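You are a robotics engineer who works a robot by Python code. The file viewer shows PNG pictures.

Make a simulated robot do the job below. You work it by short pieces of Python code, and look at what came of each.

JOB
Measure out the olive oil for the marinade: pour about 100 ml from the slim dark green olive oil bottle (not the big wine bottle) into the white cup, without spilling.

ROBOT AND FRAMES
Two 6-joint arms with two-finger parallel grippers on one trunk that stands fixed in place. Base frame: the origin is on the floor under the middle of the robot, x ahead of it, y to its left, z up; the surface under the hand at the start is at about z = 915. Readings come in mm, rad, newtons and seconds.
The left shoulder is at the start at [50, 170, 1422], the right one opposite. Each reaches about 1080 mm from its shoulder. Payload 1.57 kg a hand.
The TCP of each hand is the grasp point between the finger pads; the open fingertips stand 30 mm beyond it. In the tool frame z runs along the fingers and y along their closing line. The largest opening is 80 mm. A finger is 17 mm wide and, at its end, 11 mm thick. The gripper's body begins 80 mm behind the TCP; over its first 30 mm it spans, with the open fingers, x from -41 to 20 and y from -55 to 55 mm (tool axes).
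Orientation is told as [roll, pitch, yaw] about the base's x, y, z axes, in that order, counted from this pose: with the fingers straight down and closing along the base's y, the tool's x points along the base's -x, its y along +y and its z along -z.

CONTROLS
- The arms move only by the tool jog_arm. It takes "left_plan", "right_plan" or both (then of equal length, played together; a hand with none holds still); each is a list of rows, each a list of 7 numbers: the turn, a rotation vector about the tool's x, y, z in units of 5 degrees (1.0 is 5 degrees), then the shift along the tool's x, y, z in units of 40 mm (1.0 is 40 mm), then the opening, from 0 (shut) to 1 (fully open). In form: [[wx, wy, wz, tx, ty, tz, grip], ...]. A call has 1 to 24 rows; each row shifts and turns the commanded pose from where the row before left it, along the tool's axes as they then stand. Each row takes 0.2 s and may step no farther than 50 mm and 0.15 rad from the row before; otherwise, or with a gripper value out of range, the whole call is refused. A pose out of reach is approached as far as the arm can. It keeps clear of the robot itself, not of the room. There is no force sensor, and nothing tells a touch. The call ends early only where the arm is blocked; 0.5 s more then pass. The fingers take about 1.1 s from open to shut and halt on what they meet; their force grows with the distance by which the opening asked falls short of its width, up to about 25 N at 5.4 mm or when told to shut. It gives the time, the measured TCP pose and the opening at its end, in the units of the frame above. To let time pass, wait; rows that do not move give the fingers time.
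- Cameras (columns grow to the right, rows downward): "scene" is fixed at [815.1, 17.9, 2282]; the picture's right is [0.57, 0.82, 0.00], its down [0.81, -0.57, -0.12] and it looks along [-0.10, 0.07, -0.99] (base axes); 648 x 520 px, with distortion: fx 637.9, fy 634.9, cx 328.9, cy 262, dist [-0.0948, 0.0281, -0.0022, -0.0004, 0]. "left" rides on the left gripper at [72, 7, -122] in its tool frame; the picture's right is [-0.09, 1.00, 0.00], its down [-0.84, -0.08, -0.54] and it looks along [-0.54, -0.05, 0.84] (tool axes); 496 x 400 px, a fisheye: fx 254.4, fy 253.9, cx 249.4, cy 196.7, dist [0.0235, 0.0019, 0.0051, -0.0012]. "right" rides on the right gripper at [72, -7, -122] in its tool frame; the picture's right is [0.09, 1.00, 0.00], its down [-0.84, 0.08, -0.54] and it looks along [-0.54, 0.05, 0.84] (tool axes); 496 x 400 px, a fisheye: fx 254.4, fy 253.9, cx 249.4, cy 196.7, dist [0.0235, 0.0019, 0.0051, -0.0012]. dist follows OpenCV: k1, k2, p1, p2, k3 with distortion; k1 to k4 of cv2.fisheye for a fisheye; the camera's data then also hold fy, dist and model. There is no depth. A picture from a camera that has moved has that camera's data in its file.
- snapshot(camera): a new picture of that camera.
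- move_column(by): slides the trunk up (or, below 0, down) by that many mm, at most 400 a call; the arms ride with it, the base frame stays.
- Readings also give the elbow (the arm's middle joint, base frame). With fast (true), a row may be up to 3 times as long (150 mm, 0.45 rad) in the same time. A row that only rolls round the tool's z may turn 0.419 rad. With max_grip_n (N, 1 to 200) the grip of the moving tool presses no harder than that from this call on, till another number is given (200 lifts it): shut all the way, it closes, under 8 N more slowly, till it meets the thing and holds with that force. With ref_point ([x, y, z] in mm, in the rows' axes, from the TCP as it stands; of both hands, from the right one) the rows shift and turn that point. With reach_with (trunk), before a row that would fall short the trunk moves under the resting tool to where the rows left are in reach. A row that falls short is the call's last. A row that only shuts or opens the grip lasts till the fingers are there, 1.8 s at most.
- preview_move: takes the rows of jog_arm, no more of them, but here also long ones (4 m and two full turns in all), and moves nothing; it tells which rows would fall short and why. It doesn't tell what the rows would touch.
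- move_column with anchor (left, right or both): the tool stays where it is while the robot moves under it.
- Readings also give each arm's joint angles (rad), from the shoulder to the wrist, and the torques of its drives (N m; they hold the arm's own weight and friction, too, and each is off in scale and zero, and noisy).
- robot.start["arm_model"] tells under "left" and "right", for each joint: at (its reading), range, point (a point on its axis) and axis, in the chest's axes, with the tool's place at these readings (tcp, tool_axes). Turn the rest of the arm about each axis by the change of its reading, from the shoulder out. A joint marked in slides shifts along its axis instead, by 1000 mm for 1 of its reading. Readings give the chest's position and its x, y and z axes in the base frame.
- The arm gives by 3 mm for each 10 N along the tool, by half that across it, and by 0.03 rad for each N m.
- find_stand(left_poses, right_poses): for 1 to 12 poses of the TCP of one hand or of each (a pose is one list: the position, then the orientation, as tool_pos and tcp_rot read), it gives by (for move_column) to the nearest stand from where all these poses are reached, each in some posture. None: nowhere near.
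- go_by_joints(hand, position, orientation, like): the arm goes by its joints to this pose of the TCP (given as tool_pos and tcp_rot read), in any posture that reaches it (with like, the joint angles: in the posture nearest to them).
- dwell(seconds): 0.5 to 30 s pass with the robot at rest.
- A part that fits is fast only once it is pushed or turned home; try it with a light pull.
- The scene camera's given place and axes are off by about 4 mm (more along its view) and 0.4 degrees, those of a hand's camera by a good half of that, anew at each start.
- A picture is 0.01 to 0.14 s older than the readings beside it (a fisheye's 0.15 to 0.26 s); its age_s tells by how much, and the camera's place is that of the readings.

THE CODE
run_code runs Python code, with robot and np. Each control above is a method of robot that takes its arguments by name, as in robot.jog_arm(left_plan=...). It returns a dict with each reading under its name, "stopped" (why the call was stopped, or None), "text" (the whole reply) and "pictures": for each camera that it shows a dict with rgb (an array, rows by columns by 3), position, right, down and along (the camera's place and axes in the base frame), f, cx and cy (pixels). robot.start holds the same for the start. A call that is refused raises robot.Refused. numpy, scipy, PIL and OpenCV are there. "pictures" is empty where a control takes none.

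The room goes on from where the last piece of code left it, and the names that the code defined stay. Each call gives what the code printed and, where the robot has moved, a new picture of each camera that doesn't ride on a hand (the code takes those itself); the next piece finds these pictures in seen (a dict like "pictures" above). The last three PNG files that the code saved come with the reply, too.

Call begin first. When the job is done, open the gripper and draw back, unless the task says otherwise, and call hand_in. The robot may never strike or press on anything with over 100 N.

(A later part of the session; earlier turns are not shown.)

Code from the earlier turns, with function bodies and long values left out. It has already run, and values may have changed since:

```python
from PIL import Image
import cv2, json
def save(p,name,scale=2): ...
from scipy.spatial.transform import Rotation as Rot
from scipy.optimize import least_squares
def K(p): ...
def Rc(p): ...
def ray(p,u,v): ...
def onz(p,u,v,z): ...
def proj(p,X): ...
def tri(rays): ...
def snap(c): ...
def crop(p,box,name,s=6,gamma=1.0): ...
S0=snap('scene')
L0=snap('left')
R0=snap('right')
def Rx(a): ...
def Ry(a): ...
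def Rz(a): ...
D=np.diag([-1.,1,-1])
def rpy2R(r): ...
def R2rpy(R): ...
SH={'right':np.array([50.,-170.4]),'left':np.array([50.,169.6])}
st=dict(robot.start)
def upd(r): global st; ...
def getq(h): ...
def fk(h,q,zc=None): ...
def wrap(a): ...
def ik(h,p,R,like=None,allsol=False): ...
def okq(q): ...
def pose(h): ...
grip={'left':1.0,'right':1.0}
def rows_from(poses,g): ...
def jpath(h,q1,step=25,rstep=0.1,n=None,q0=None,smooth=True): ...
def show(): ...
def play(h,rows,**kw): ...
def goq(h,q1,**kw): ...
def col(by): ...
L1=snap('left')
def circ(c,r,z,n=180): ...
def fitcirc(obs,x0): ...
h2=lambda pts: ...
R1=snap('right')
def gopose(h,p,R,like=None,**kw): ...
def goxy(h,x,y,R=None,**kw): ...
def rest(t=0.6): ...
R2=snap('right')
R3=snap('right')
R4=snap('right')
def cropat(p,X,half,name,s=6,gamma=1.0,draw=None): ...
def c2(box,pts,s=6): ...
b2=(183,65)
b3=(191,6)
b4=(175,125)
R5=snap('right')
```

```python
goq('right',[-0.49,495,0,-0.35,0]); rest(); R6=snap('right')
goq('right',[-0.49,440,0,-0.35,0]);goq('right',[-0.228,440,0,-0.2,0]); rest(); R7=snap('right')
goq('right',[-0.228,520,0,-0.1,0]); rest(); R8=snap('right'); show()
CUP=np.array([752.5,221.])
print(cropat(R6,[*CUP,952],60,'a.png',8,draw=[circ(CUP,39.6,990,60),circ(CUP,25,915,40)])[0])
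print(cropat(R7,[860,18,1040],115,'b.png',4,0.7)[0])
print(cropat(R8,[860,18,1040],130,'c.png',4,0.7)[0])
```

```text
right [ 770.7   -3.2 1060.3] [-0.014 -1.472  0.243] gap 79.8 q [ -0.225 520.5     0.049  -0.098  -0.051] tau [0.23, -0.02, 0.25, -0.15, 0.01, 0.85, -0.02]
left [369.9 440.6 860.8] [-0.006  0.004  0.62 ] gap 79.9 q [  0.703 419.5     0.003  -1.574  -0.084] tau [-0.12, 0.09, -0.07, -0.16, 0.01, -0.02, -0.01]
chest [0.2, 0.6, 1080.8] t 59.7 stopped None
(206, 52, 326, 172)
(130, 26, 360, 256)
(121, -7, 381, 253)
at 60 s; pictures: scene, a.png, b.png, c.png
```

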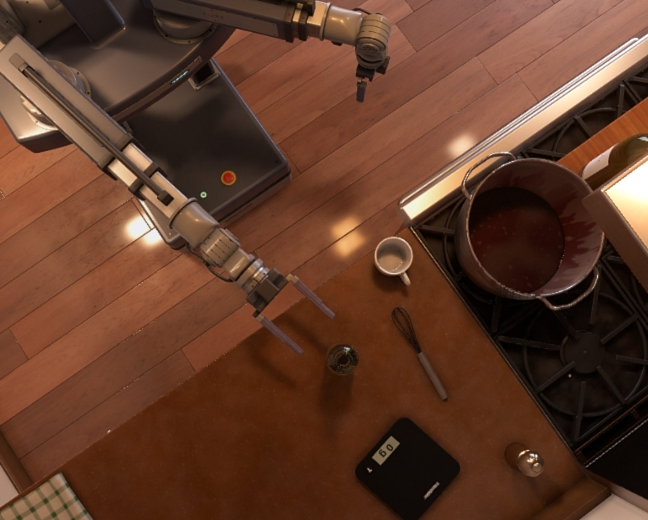

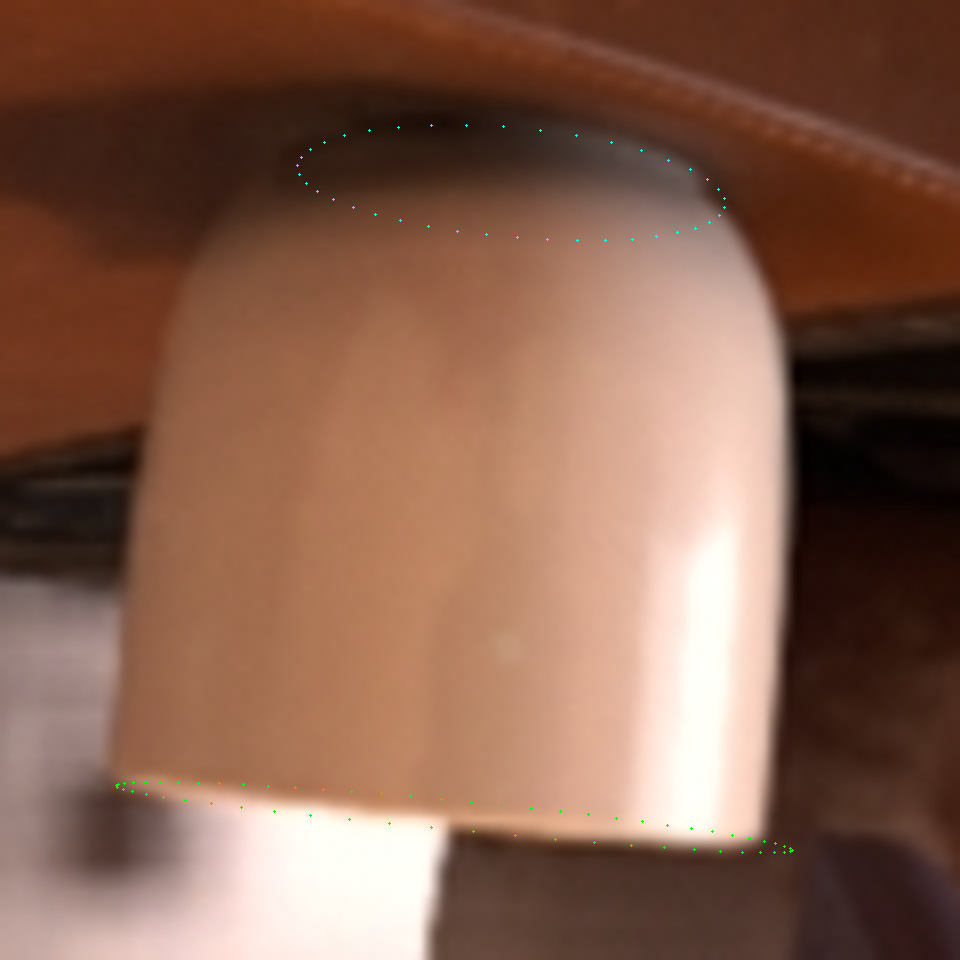

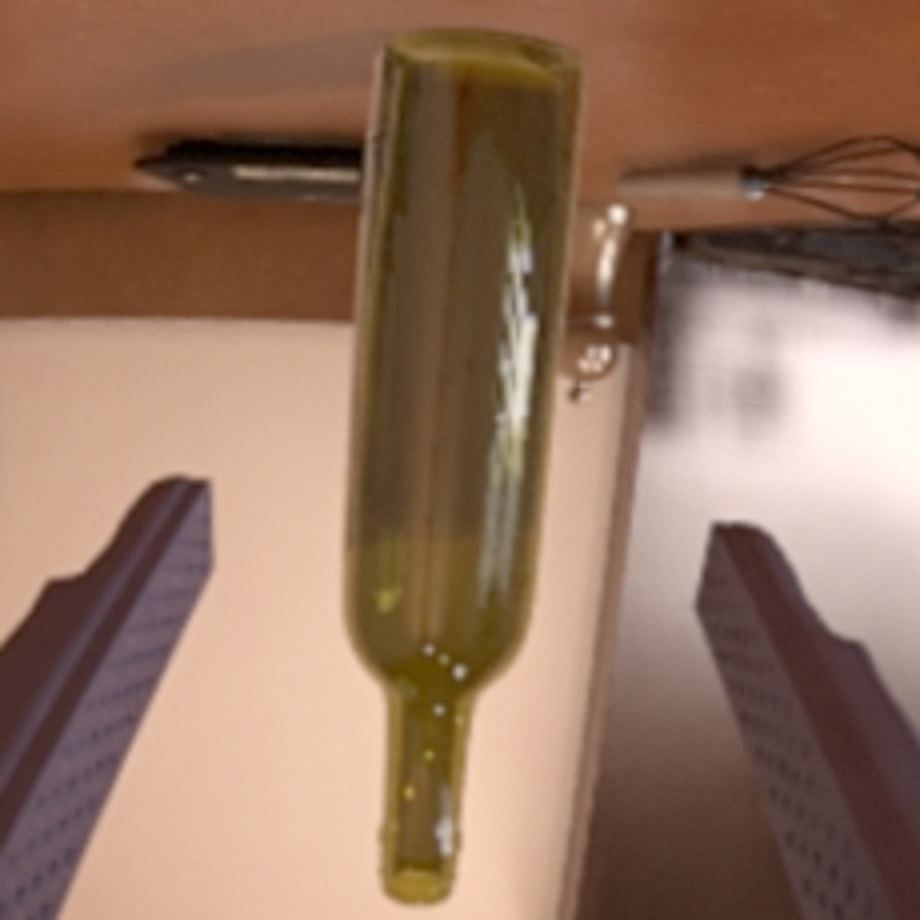

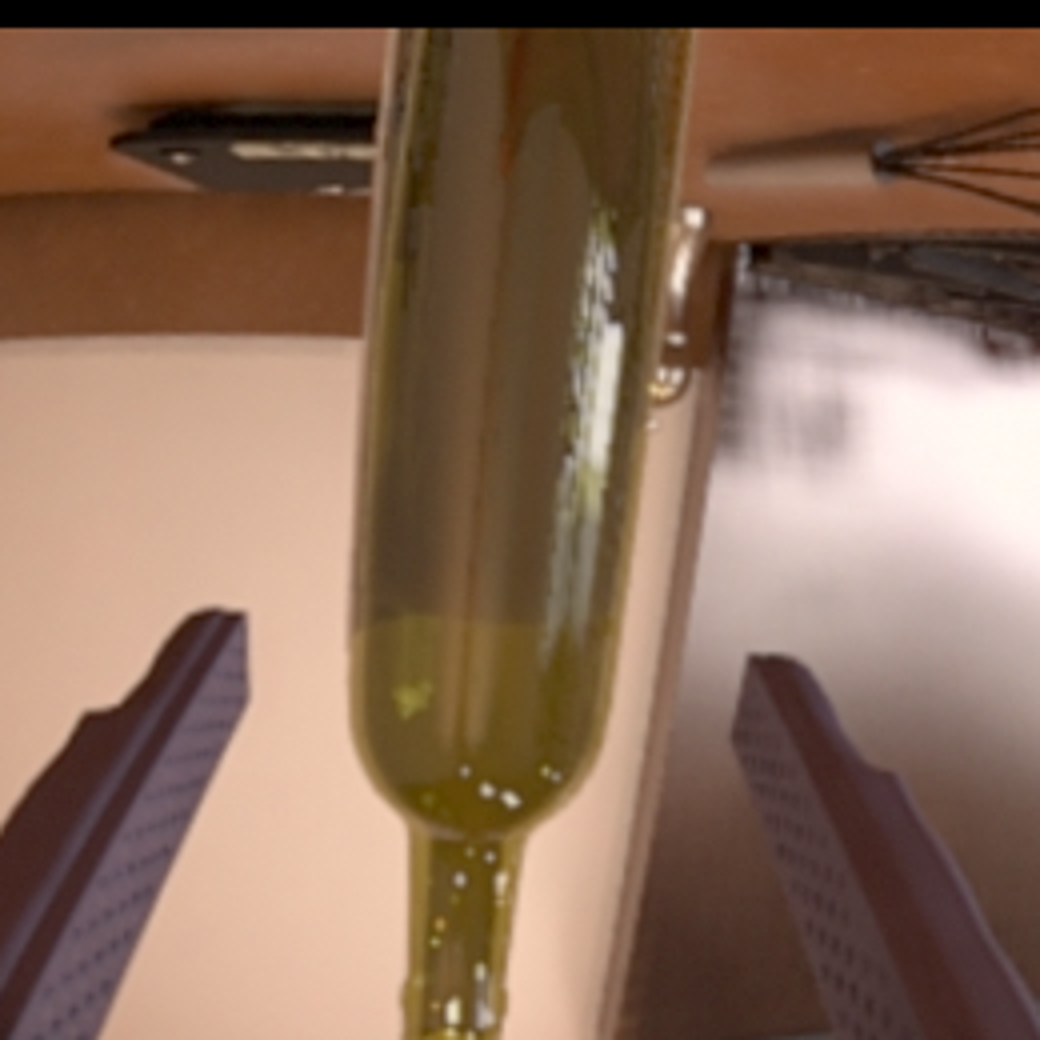

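```python
def rect(p,c,w,z0,z1,s=4,gamma=0.7,grid=10,gain=1.0):
    d=np.array(c[:2])-p['position'][:2]; d/=np.linalg.norm(d); e=np.array([d[1],-d[0],0])
    us=np.arange(-w,w,1/s); zs=np.arange(z1,z0,-1/s)
    U,Z=np.meshgrid(us,zs); X=np.array([c[0],c[1],0])+U[...,None]*e+Z[...,None]*np.array([0,0,1.])
    uv=proj(p,X.reshape(-1,3)).reshape(*U.shape,2).astype(np.float32)
    im=cv2.remap(p['rgb'],uv[...,0],uv[...,1],cv2.INTER_CUBIC)
    im=np.clip(255*gain*(im/255.)**gamma,0,255).astype(np.uint8)
    for z in range(int(np.ceil(z0/grid))*grid,int(z1),grid):
        y=int((z1-z)*s); cv2.line(im,(0,y),(14,y),(0,255,255),1); cv2.putText(im,str(z),(16,y+4),0,0.4,(0,255,255),1)
        for u in range(-w//grid*grid,w,grid): cv2.circle(im,(int((u+w)*s),y),1,(0,255,255) if u else (255,0,0),-1)
    return im
BOT=np.array([860.,18])
Image.fromarray(np.hstack([rect(p,BOT,50,900,1210,3) for p in (R7,R8,R0,R1)])).save('a.png')
Image.fromarray(np.hstack([rect(p,CUP,55,900,1005,6) for p in (R5,R6)])).save('b.png')
print(R7['position'],R8['position'],R6['position'])
```

```text
[559.6 -57.8 990.9] [649.  -39.2 999.9] [551.1  90.6 979.8]
at 60 s; pictures: a.png, b.png
```

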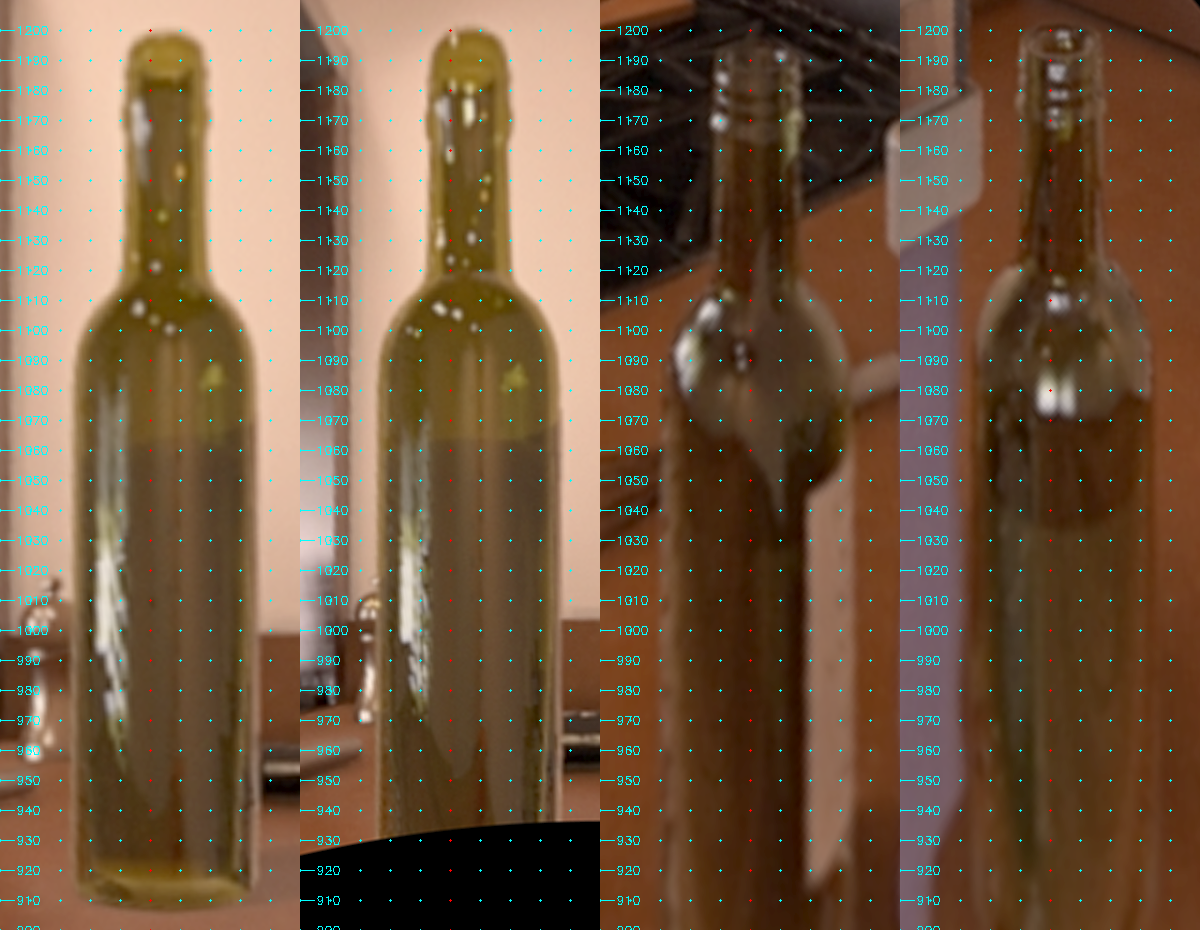

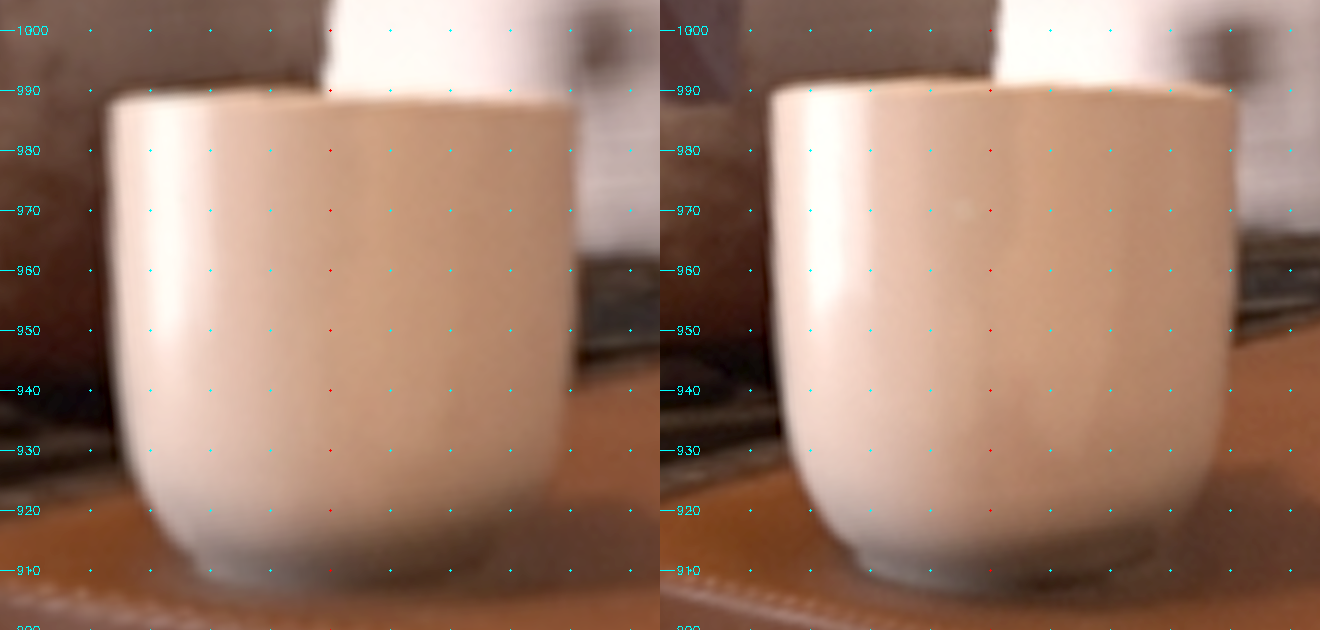

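```python
p,R=pose('right')
P=snap('right')
edge=lambda sy,x:np.array([p+R@np.array([x,sy*39.9,z]) for z in np.linspace(-60,30,31)])
tip=lambda sy:np.array([p+R@np.array([x,sy*39.9,30]) for x in np.linspace(-8.5,8.5,7)])
cropat(P,p+R@np.array([0,0,10.]),125,'a.png',4,0.7,draw=[edge(1,8.5),edge(-1,8.5),edge(1,-8.5),edge(-1,-8.5),np.vstack([tip(1),tip(-1)])])
print('T',tri([ray(S0,*c2((310,210),[(238,1038)],4)[0]),ray(R0,*h2([(599,521)])[0]),ray(R7,*c2((130,26),[(190,176)],4)[0]),ray(R8,*c2((121,-7),[(180,157)],4)[0])]))
print('disp corner',tri([ray(S0,*c2((310,210),[(247,987)],4)[0]),ray(R0,*h2([(617,507)])[0]),ray(R8,*c2((121,-7),[(230,143)],4)[0])]))
# bottle model
def rin(s,Rb=27.,rn=9.5):
    return np.interp(s,[7,176,184,192,199,205,212,278],[Rb,Rb,Rb-1.8,Rb-5.5,Rb-11,rn+1.5,rn,rn])
def Vrem(th,Rb=27.,rn=9.5):
    s=np.arange(7.25,278,.5); r=rin(s,Rb,rn); t=np.radians(th)
    hh=(278-s)/np.tan(t)-rn
    hh=np.clip(hh,-r,r); A=r*r*np.arccos(-hh/r)+hh*np.sqrt(r*r-hh*hh)
    return A.sum()*.5/1000
print('V0',np.pi*27**2*147/1000)
for th in range(74,92): print(th,round(Vrem(th)),end='; ')
```

```text
T (array([1083.209,  -73.018,  933.466]), [np.float64(6.057720081271978), np.float64(2.59079839039547), np.float64(1.9066400295123123), np.float64(1.9256451221000874)])
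disp corner (array([1065.156,  -53.589,  929.613]), [np.float64(5.424692640500843), np.float64(4.343551673792248), np.float64(1.7580192009093871)])
V0 336.662493536643
74 435; 75 432; 76 427; 77 421; 78 413; 79 404; 80 392; 81 377; 82 358; 83 334; 84 306; 85 276; 86 245; 87 213; 88 181; 89 149; 90 119; 91 90;
at 60 s; pictures: a.png
```

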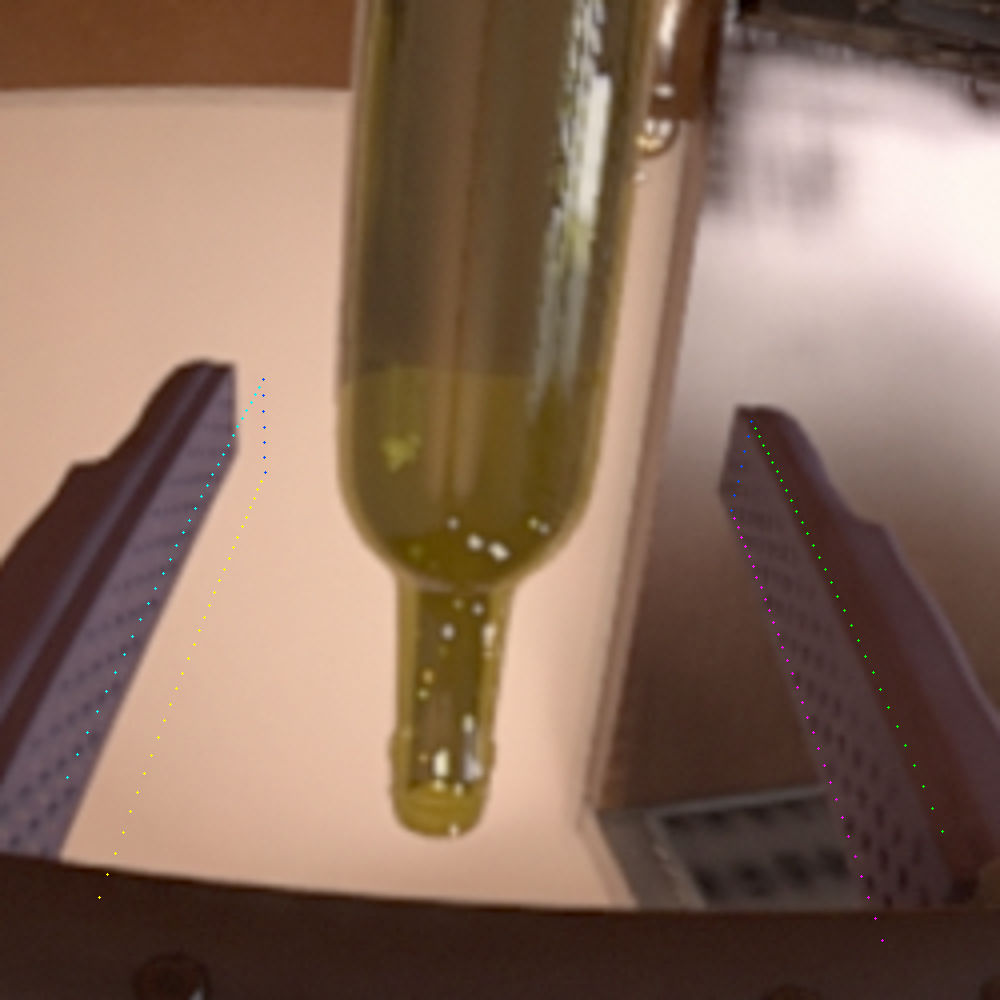

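```python
def corr(P,x):
    Q=dict(P); Rm=Rc(P); Q['position']=P['position']+Rm@x[:3]; R2_=Rm@Rot.from_rotvec(x[3:]).as_matrix()
    Q['right'],Q['down'],Q['along']=R2_.T; return Q
u0,v0=proj(P,p+R@np.array([0,0,10.]))[0]; bx=(int(u0-125),int(v0-125))
obs=c2(bx,[(235,365),(237,452),(737,407),(720,490)],4)
pts=[p+R@np.array(a) for a in [(8.5,-39.9,30),(-8.5,-39.9,30),(8.5,39.9,30),(-8.5,39.9,30)]]
lo=c2(bx,[(62,855),(858,895)],4)
def res(x):
    Q=corr(P,x); r=list((proj(Q,pts)-obs).ravel()/0.8)
    for (u,v),sy in zip(lo,(-1,1)):
        o,d=ray(Q,u,v); n=np.cross(d,R[:,2]); n/=np.linalg.norm(n)
        r.append((p+R@np.array([-8.5,sy*39.9,0])-o)@n/0.6)
    return r+list(x[:3]/2.3)+list(x[3:]/0.0044)
s=least_squares(res,np.zeros(6)); XR=s.x; print(XR,s.fun)
cR=lambda P:corr(P,XR)
print('outer rim',fitcirc([(cR(R2),c2(b2,[(149,465),(731,470),(445,198),(445,737)])),(cR(R3),c2(b3,[(113,465),(749,465),(435,158),(435,773)])),(cR(R4),c2(b4,[(174,475),(684,485),(435,687)]))],[751,224,990,38]))
BOT=np.array([861.,17]);CUP=np.array([752,224.])
Image.fromarray(np.hstack([rect(cR(p_),BOT,50,900,1210,3) for p_ in (R7,R8,R0,R1)])).save('a.png')
Image.fromarray(np.hstack([rect(cR(p_),CUP,55,900,1005,6) for p_ in (R5,R6)])).save('b.png')
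```

```text
[ 3.006  2.076  4.173 -0.001  0.002  0.   ] [ 0.498 -1.253  0.765  1.403  0.03  -1.433 -0.945  1.377  0.324 -0.378  1.307  0.902  1.815 -0.307  0.432  0.084]
outer rim (array([756.387, 224.769, 987.676,  39.552]), np.float64(0.7770582857667622))
at 60 s; pictures: a.png, b.png
```

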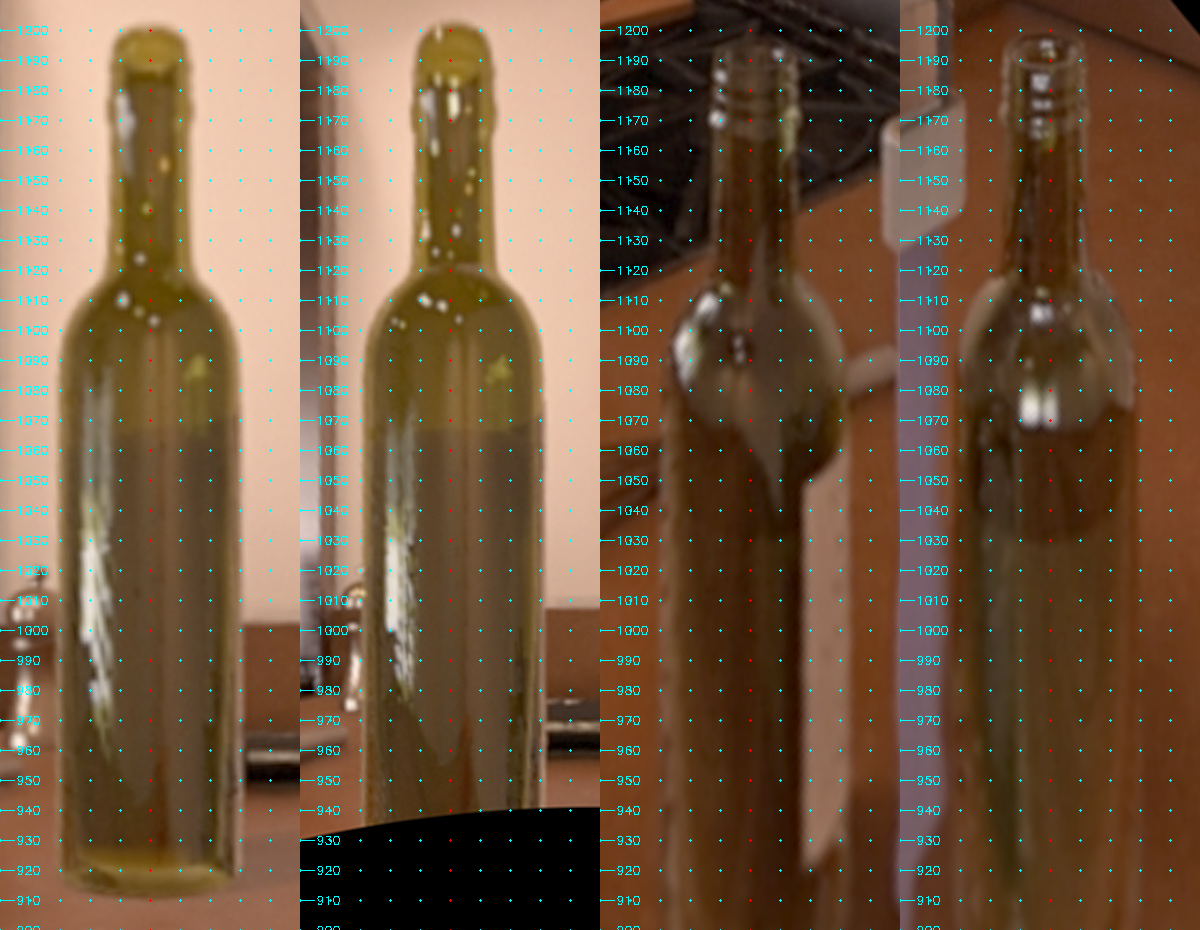

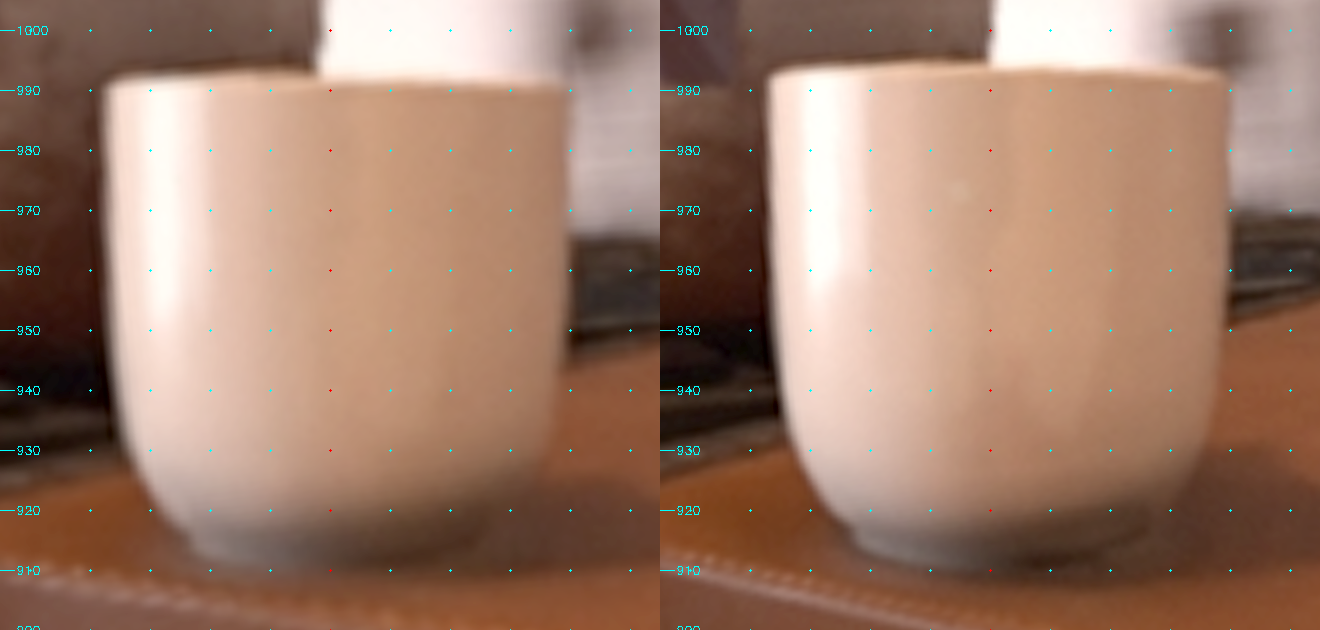

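```python
XR=np.array([3.3,0.5,1.5,0,0.001,0]); BOT=np.array([863.,17])
PHI=np.radians(12)
def qside(xy,phi=PHI,back=0):
    d=np.array(xy)-SH['right']; return np.array([-np.arctan2(d[1],d[0]),np.hypot(*d)-220*np.cos(phi)-back,0,-phi,0])
goq('right',qside(BOT,back=85)); col(1064-st['chest position'][2]); rest(); show()
def toolview(P,h='right'):
    p,R=pose(h); return p,R
goq('right',qside(BOT,back=45),step=10); rest(); show()
R9=cR(snap('right')); 
Image.fromarray(rect(R9,BOT,70,940,1210,3)).save('a.png'); save(R9,'b.png')
```

```text
right [ 780.4   -0.3 1019.2] [ 0.    -1.359  0.222] gap 79.8 q [ -0.229 534.5    -0.031  -0.211   0.033] tau [-0.02, -0.02, -0.24, -0.05, 0.0, 0.84, 0.0]
left [369.7 439.5 845.4] [-0.006  0.004  0.62 ] gap 79.9 q [  0.703 419.5     0.003  -1.574  -0.084] tau [0.03, 0.05, 0.22, -0.36, 0.01, -0.03, -0.01]
chest [-0.2, 1.1, 1064.5] t 62.2 stopped None
right [ 818.6    7.8 1020.7] [-0.003 -1.363  0.232] gap 79.8 q [ -0.225 573.5     0.026  -0.208  -0.026] tau [0.05, -0.01, -0.1, 0.48, 0.02, 0.84, 0.0]
left [369.8 440.8 844.5] [-0.006  0.004  0.62 ] gap 79.9 q [  0.703 419.5     0.003  -1.574  -0.084] tau [-0.01, 0.07, -0.22, -0.32, 0.0, -0.02, -0.01]
chest [-0.1, 1.1, 1063.9] t 64.6 stopped None
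at 65 s; pictures: scene, a.png, b.png
```

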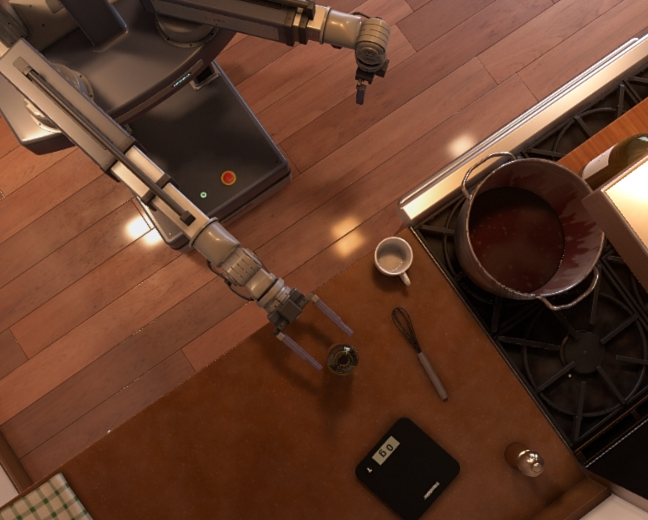

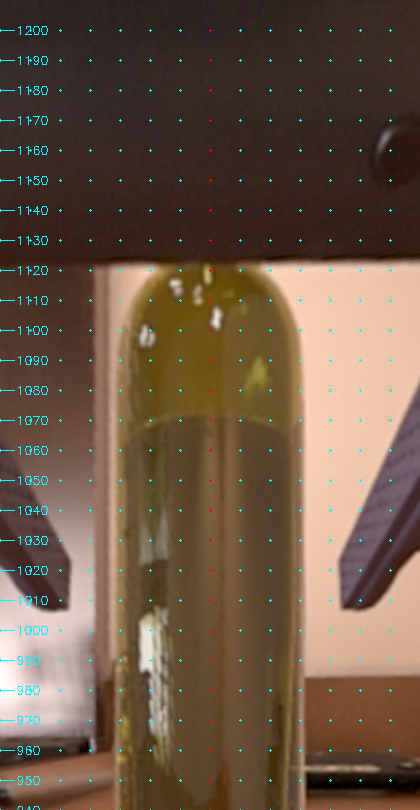

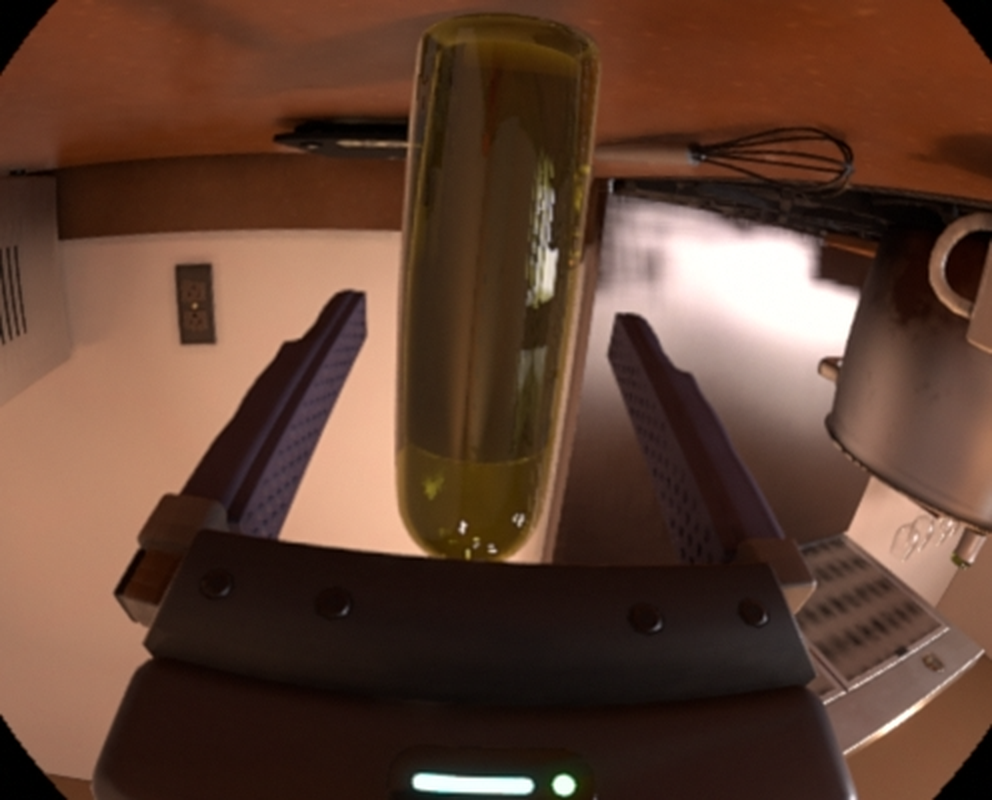

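```python
goq('right',qside(BOT,back=-2),step=8); rest(); show()
R10=cR(snap('right')); p,R=pose('right')
Image.fromarray(rect(R10,p[:2],70,940,1130,5)).save('a.png'); save(R10,'b.png')
```

```text
right [ 864.9   19.9 1019.7] [-0.003 -1.361  0.232] gap 79.8 q [ -0.227 622.5     0.019  -0.208  -0.019] tau [0.09, 0.02, 0.05, -0.12, 0.0, 0.85, 0.0]
left [369.9 440.8 844.5] [-0.006  0.004  0.62 ] gap 79.9 q [  0.703 419.5     0.003  -1.574  -0.084] tau [-0.01, 0.1, 0.22, 0.19, 0.02, -0.02, -0.01]
chest [-0.0, 1.1, 1063.9] t 67.9 stopped None
at 68 s; pictures: scene, a.png, b.png
```

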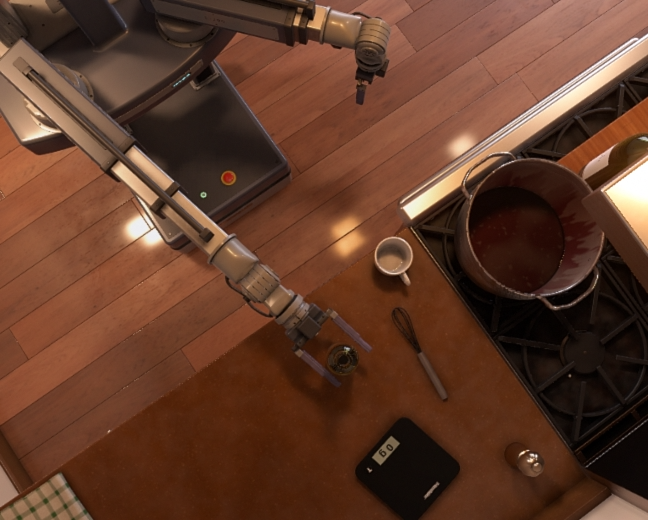

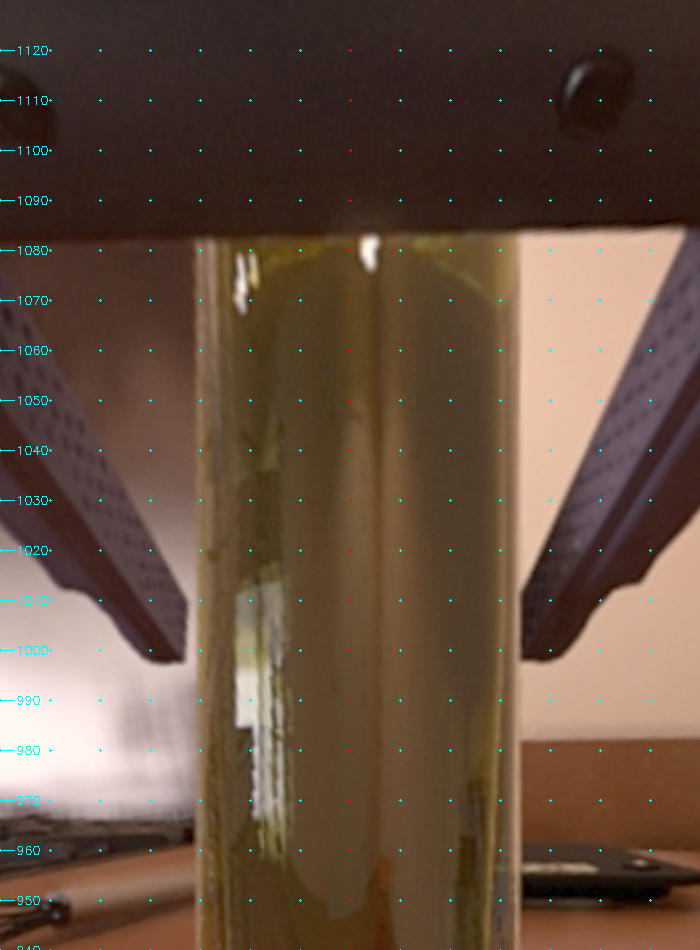

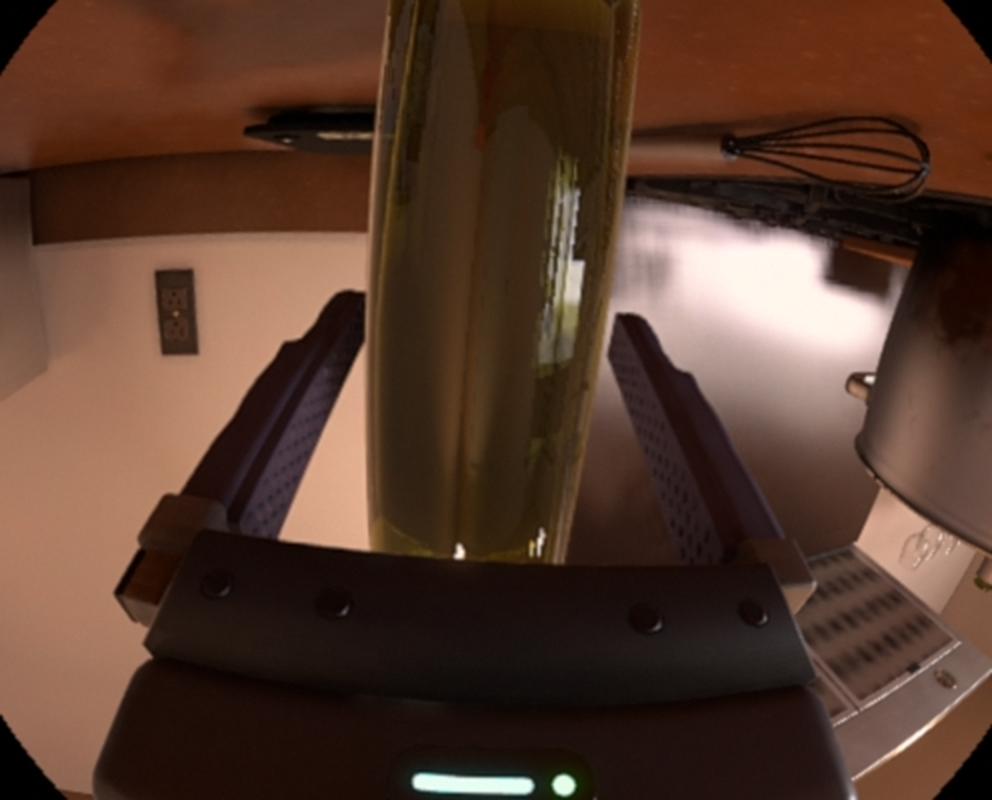

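```python
def setgrip(h,vals):
    r=upd(robot.jog_arm(**{h+'_plan':[[0,0,0,0,0,0,float(g)] for g in vals]})); grip[h]=float(vals[-1])
    if r['stopped']: print(r['stopped'])
def shift(h,dw,n=2):
    p,R=pose(h); t=R.T@np.array(dw,float)/40/n
    return play(h,[[0,0,0,*map(float,t),grip[h]]]*n)
shift('right',[0.3,-1.4,0])
setgrip('right',[0.9,0.83,0.78,0.73,0.68,0.0]); rest(); show()
R11=cR(snap('right')); p,R=pose('right'); GP,GR=p.copy(),R.copy(); GZ=st['chest position'][2]; GQ=getq('right')
Image.fromarray(rect(R11,p[:2],70,940,1130,5)).save('a.png')
```

```text
right [ 865.5   17.7 1018.7] [-0.015 -1.363  0.239] gap 61.9 q [ -0.227 622.5    -0.012  -0.208   0.009] tau [-1.54, -0.02, 0.35, 1.21, 0.11, 0.75, -0.02]
left [369.8 440.7 844.6] [-0.006  0.004  0.62 ] gap 79.9 q [  0.703 419.5     0.003  -1.574  -0.084] tau [-0.06, 0.11, -0.21, -0.27, 0.02, -0.02, -0.02]
chest [-0.1, 0.9, 1064.0] t 71.4 stopped None
at 71 s; pictures: scene, a.png
```

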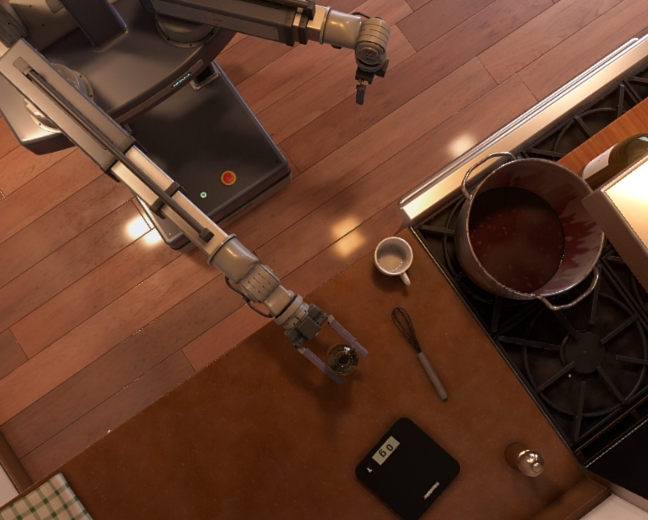

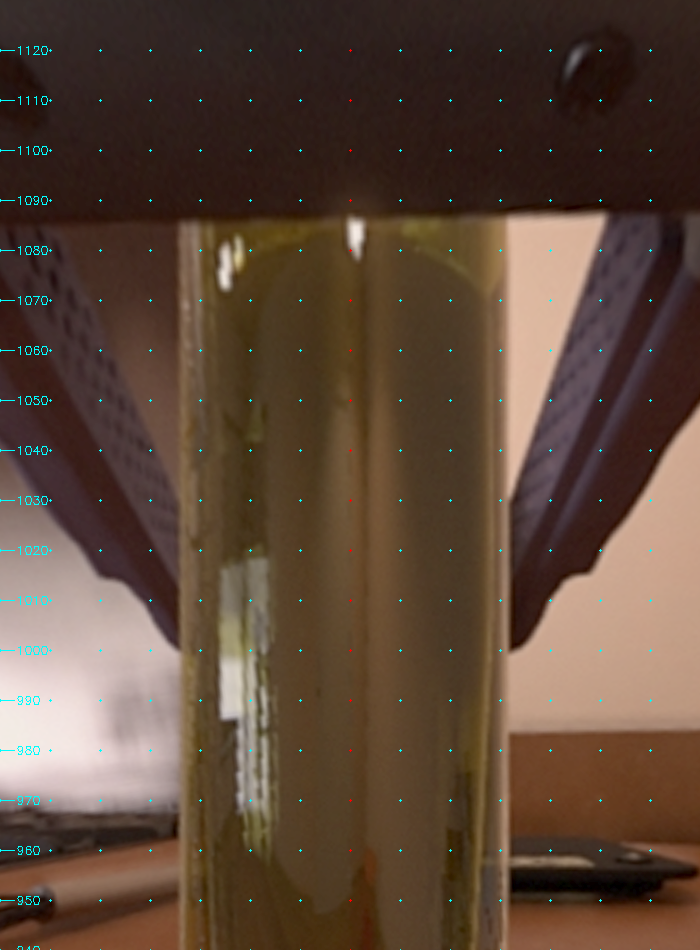

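```python
for d in (3,3,4,45):
    col(d); rest(0.5); print(st['chest position'][2],st['right_tool_pos'],st['right_tcp_rot'],st['right_finger_gap'],st['right_joint torques'],getq('right'))
R12=cR(snap('right')); save(R12,'a.png')
S1=snap('scene'); crop(S1,(340,400,480,520),'b.png',6,0.7)
for n,(u,v) in dict(a=c2((310,210),[(378,822)],4)[0],b=c2((310,210),[(605,1035)],4)[0],c=c2((310,210),[(175,1048)],4)[0],d1=c2((310,210),[(247,987)],4)[0],d2=c2((310,210),[(327,903)],4)[0],d3=c2((310,210),[(361,934)],4)[0],d4=c2((310,210),[(282,1022)],4)[0]).items(): print(n,onz(S0,u,v,932))
```

```text
1068.1 [866.1, 18.1, 1022.0] [-0.013, -1.361, 0.238] 61.9 [0.23, 0.0, -0.26, -0.42, 0.0, 2.03, -0.01] [ -0.225 622.5    -0.009  -0.208   0.007]
1070.1 [866.5, 16.9, 1024.8] [-0.004, -1.363, 0.23] 61.7 [0.12, 0.01, -0.64, -0.97, 0.0, 0.95, -0.14] [ -0.227 622.5    -0.009  -0.206   0.009]
1073.4 [867.7, 18.5, 1027.8] [-0.009, -1.365, 0.234] 61.7 [0.15, 0.0, -0.06, -0.04, -0.01, 2.02, 0.0] [ -0.227 622.5    -0.012  -0.206   0.01 ]
1120.5 [866.3, 17.5, 1074.6] [-0.009, -1.365, 0.234] 61.7 [0.12, 0.01, 0.1, -0.04, 0.0, 2.01, 0.0] [ -0.227 622.5    -0.012  -0.206   0.01 ]
a [1033.237   56.971  932.   ]
b [1192.058   89.519  932.   ]
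c [1067.769  -96.799  932.   ]
d1 [1063.543  -48.156  932.   ]
d2 [1052.098   10.908  932.   ]
d3 [1075.43    16.088  932.   ]
d4 [1088.792  -43.723  932.   ]
at 77 s; pictures: scene, a.png, b.png
```

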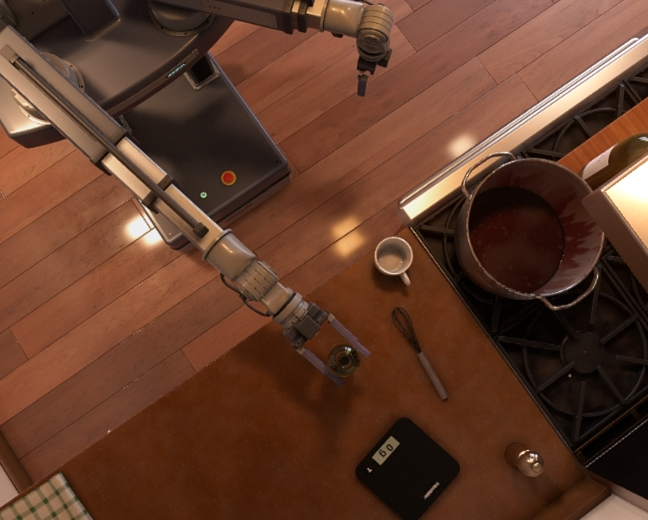

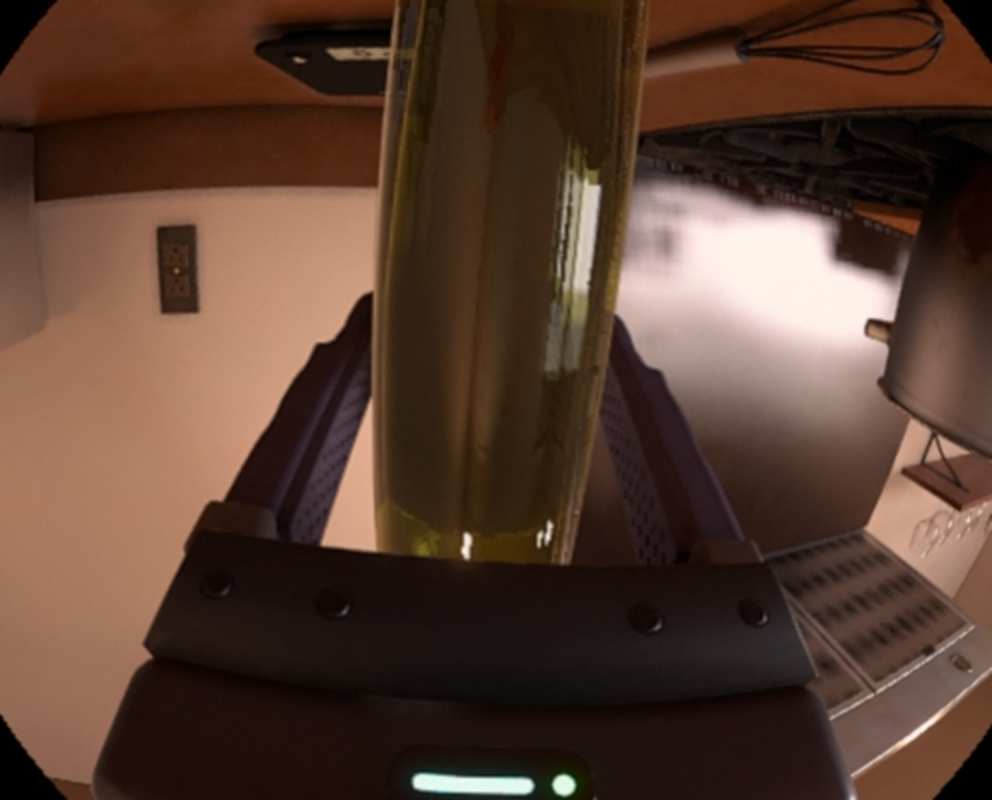

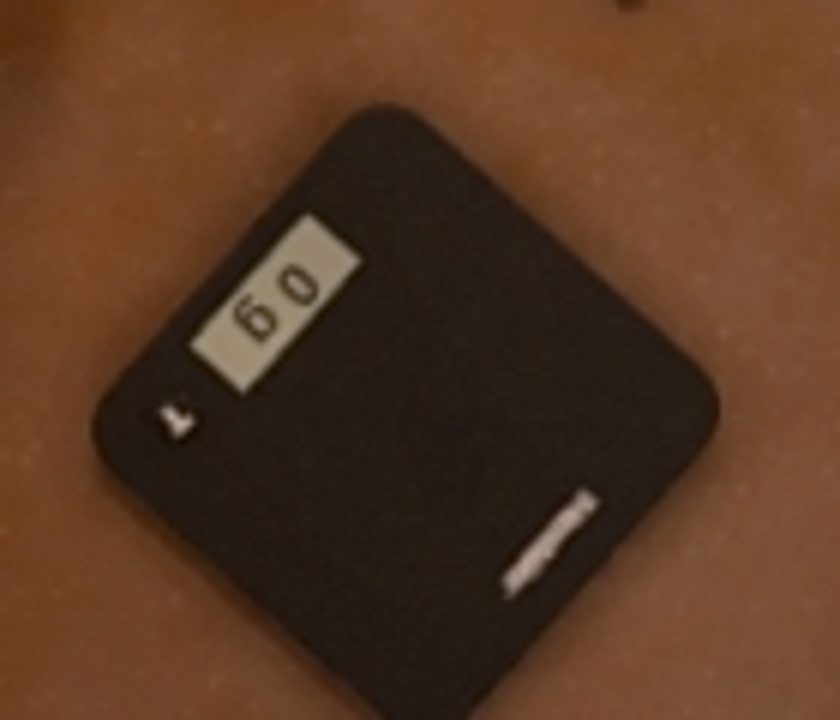

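```python
def g(a,gm=0.6): return (255*(a/255.)**gm).astype(np.uint8)
im=np.hstack([g(P_['rgb'][180:300,170:320]) for P_ in (R10,R11,R12)]); Image.fromarray(im).resize((1350,360),Image.BICUBIC).save('a.png')
print('T',tri([ray(cR(R0),*h2([(599,521)])[0]),ray(R12,*h2([(299,60)])[0]),ray(R10,*h2([(287,140)])[0]),ray(R9,*h2([(314,141)])[0])]))
for P_,(u,v) in ((R12,(299,60)),(R10,(287,140)),(R9,(314,141))):
    o,d=ray(P_,*h2([(u,v)])[0]); print(o+d*(1082-o[0])/d[0])
```

```text
T (array([1087.542,  -69.658,  932.582]), [np.float64(1.7798570473722677), np.float64(3.2261594254382033), np.float64(1.116159700981104), np.float64(2.904206103803677)])
[1082.     -67.806  937.279]
[1082.     -69.146  934.264]
[1082.     -68.428  930.358]
at 77 s; pictures: a.png
```

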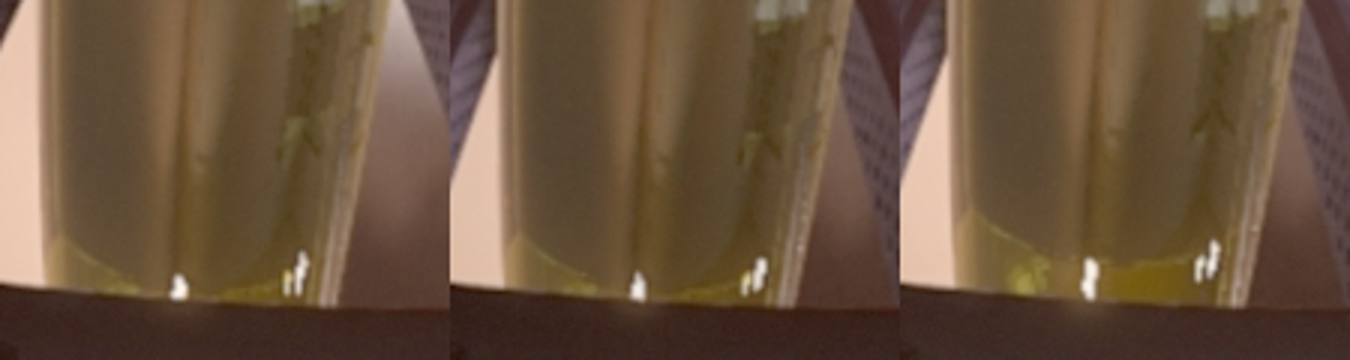

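```python
rest(3); R13=cR(snap('right')); show(); rest(5); R14=cR(snap('right')); show()
im=np.hstack([g(P_['rgb'][0:300,170:330]) for P_ in (R11,R12,R13,R14)]); Image.fromarray(im).resize((1280,600),Image.BICUBIC).save('a.png')
```

```text
right [ 866.3   17.5 1074.7] [-0.009 -1.365  0.234] gap 61.7 q [ -0.227 622.5    -0.012  -0.206   0.01 ] tau [0.14, 0.01, 0.09, -0.31, -0.01, 2.01, -0.01]
left [371.1 441.4 899.6] [-0.006  0.004  0.62 ] gap 79.9 q [  0.703 419.5     0.003  -1.574  -0.084] tau [-0.02, 0.11, 0.19, -0.12, 0.02, -0.03, -0.01]
chest [0.0, 0.3, 1120.5] t 80.2 stopped None
right [ 866.3   17.5 1074.7] [-0.009 -1.365  0.234] gap 61.7 q [ -0.227 622.5    -0.012  -0.206   0.01 ] tau [0.08, 0.02, 0.09, 0.34, -0.01, 2.0, -0.01]
left [371.1 441.4 899.6] [-0.006  0.004  0.62 ] gap 79.9 q [  0.703 419.5     0.003  -1.574  -0.084] tau [-0.03, 0.06, 0.17, -0.11, 0.0, -0.03, -0.02]
chest [0.0, 0.3, 1120.5] t 85.2 stopped None
at 85 s; pictures: scene, a.png
```

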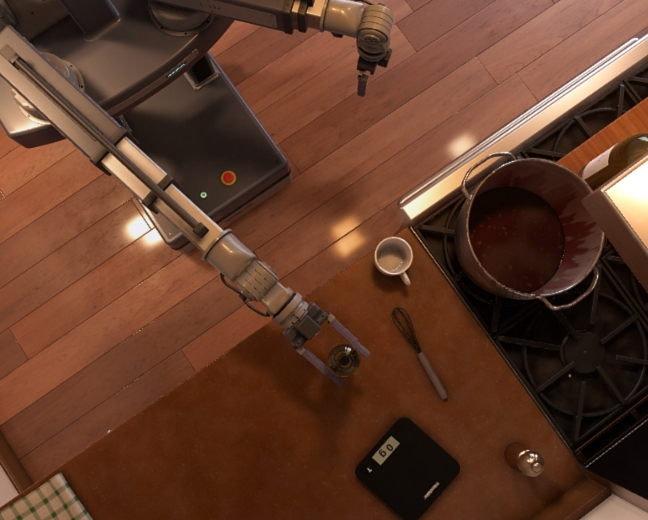

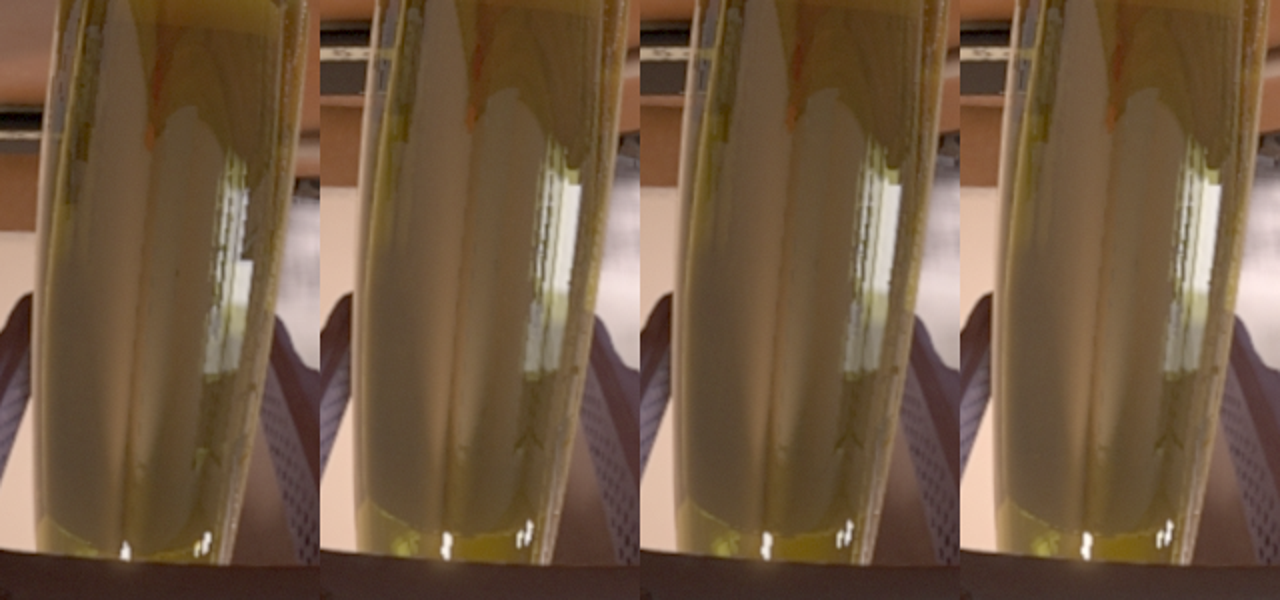

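```python
SC=np.array([1126.,-4])
q=qside(SC,back=-2); print(q)
rows=rows_from(jpath('right',q,step=18),0); print(len(rows),robot.preview_move(right_plan=rows)['text'])
play('right',rows); rest(); show(); R15=cR(snap('right'))
im=np.hstack([g(P_['rgb'][0:300,120:380]) for P_ in (R14,R15)]); Image.fromarray(im).resize((1040,600),Image.BICUBIC).save('a.png')
```

```text
[ -0.153 875.598   0.     -0.209   0.   ]
24 right hand would fall short: row 24 (row 24: joint 2, 3 at its end (1 is at the shoulder); short by 3.0 mm and 0.0 rad; no clear posture reaches the last pose from here; with reach_with the robot looks for a place from which the rows are in reach)
right [1127.2   -3.2 1073. ] [ 0.011 -1.362  0.144] gap 61.7 q [ -0.154 871.5    -0.005  -0.208   0.009] tau [0.04, 0.0, -0.06, 0.11, 0.0, 2.02, -0.01]
left [371.6 441.2 899.2] [-0.004  0.004  0.62 ] gap 79.9 q [  0.703 419.5     0.003  -1.574  -0.084] tau [-0.14, 0.07, 0.26, 0.18, 0.0, -0.03, -0.01]
chest [0.6, 0.3, 1120.3] t 91.0 stopped None
at 91 s; pictures: scene, a.png
```

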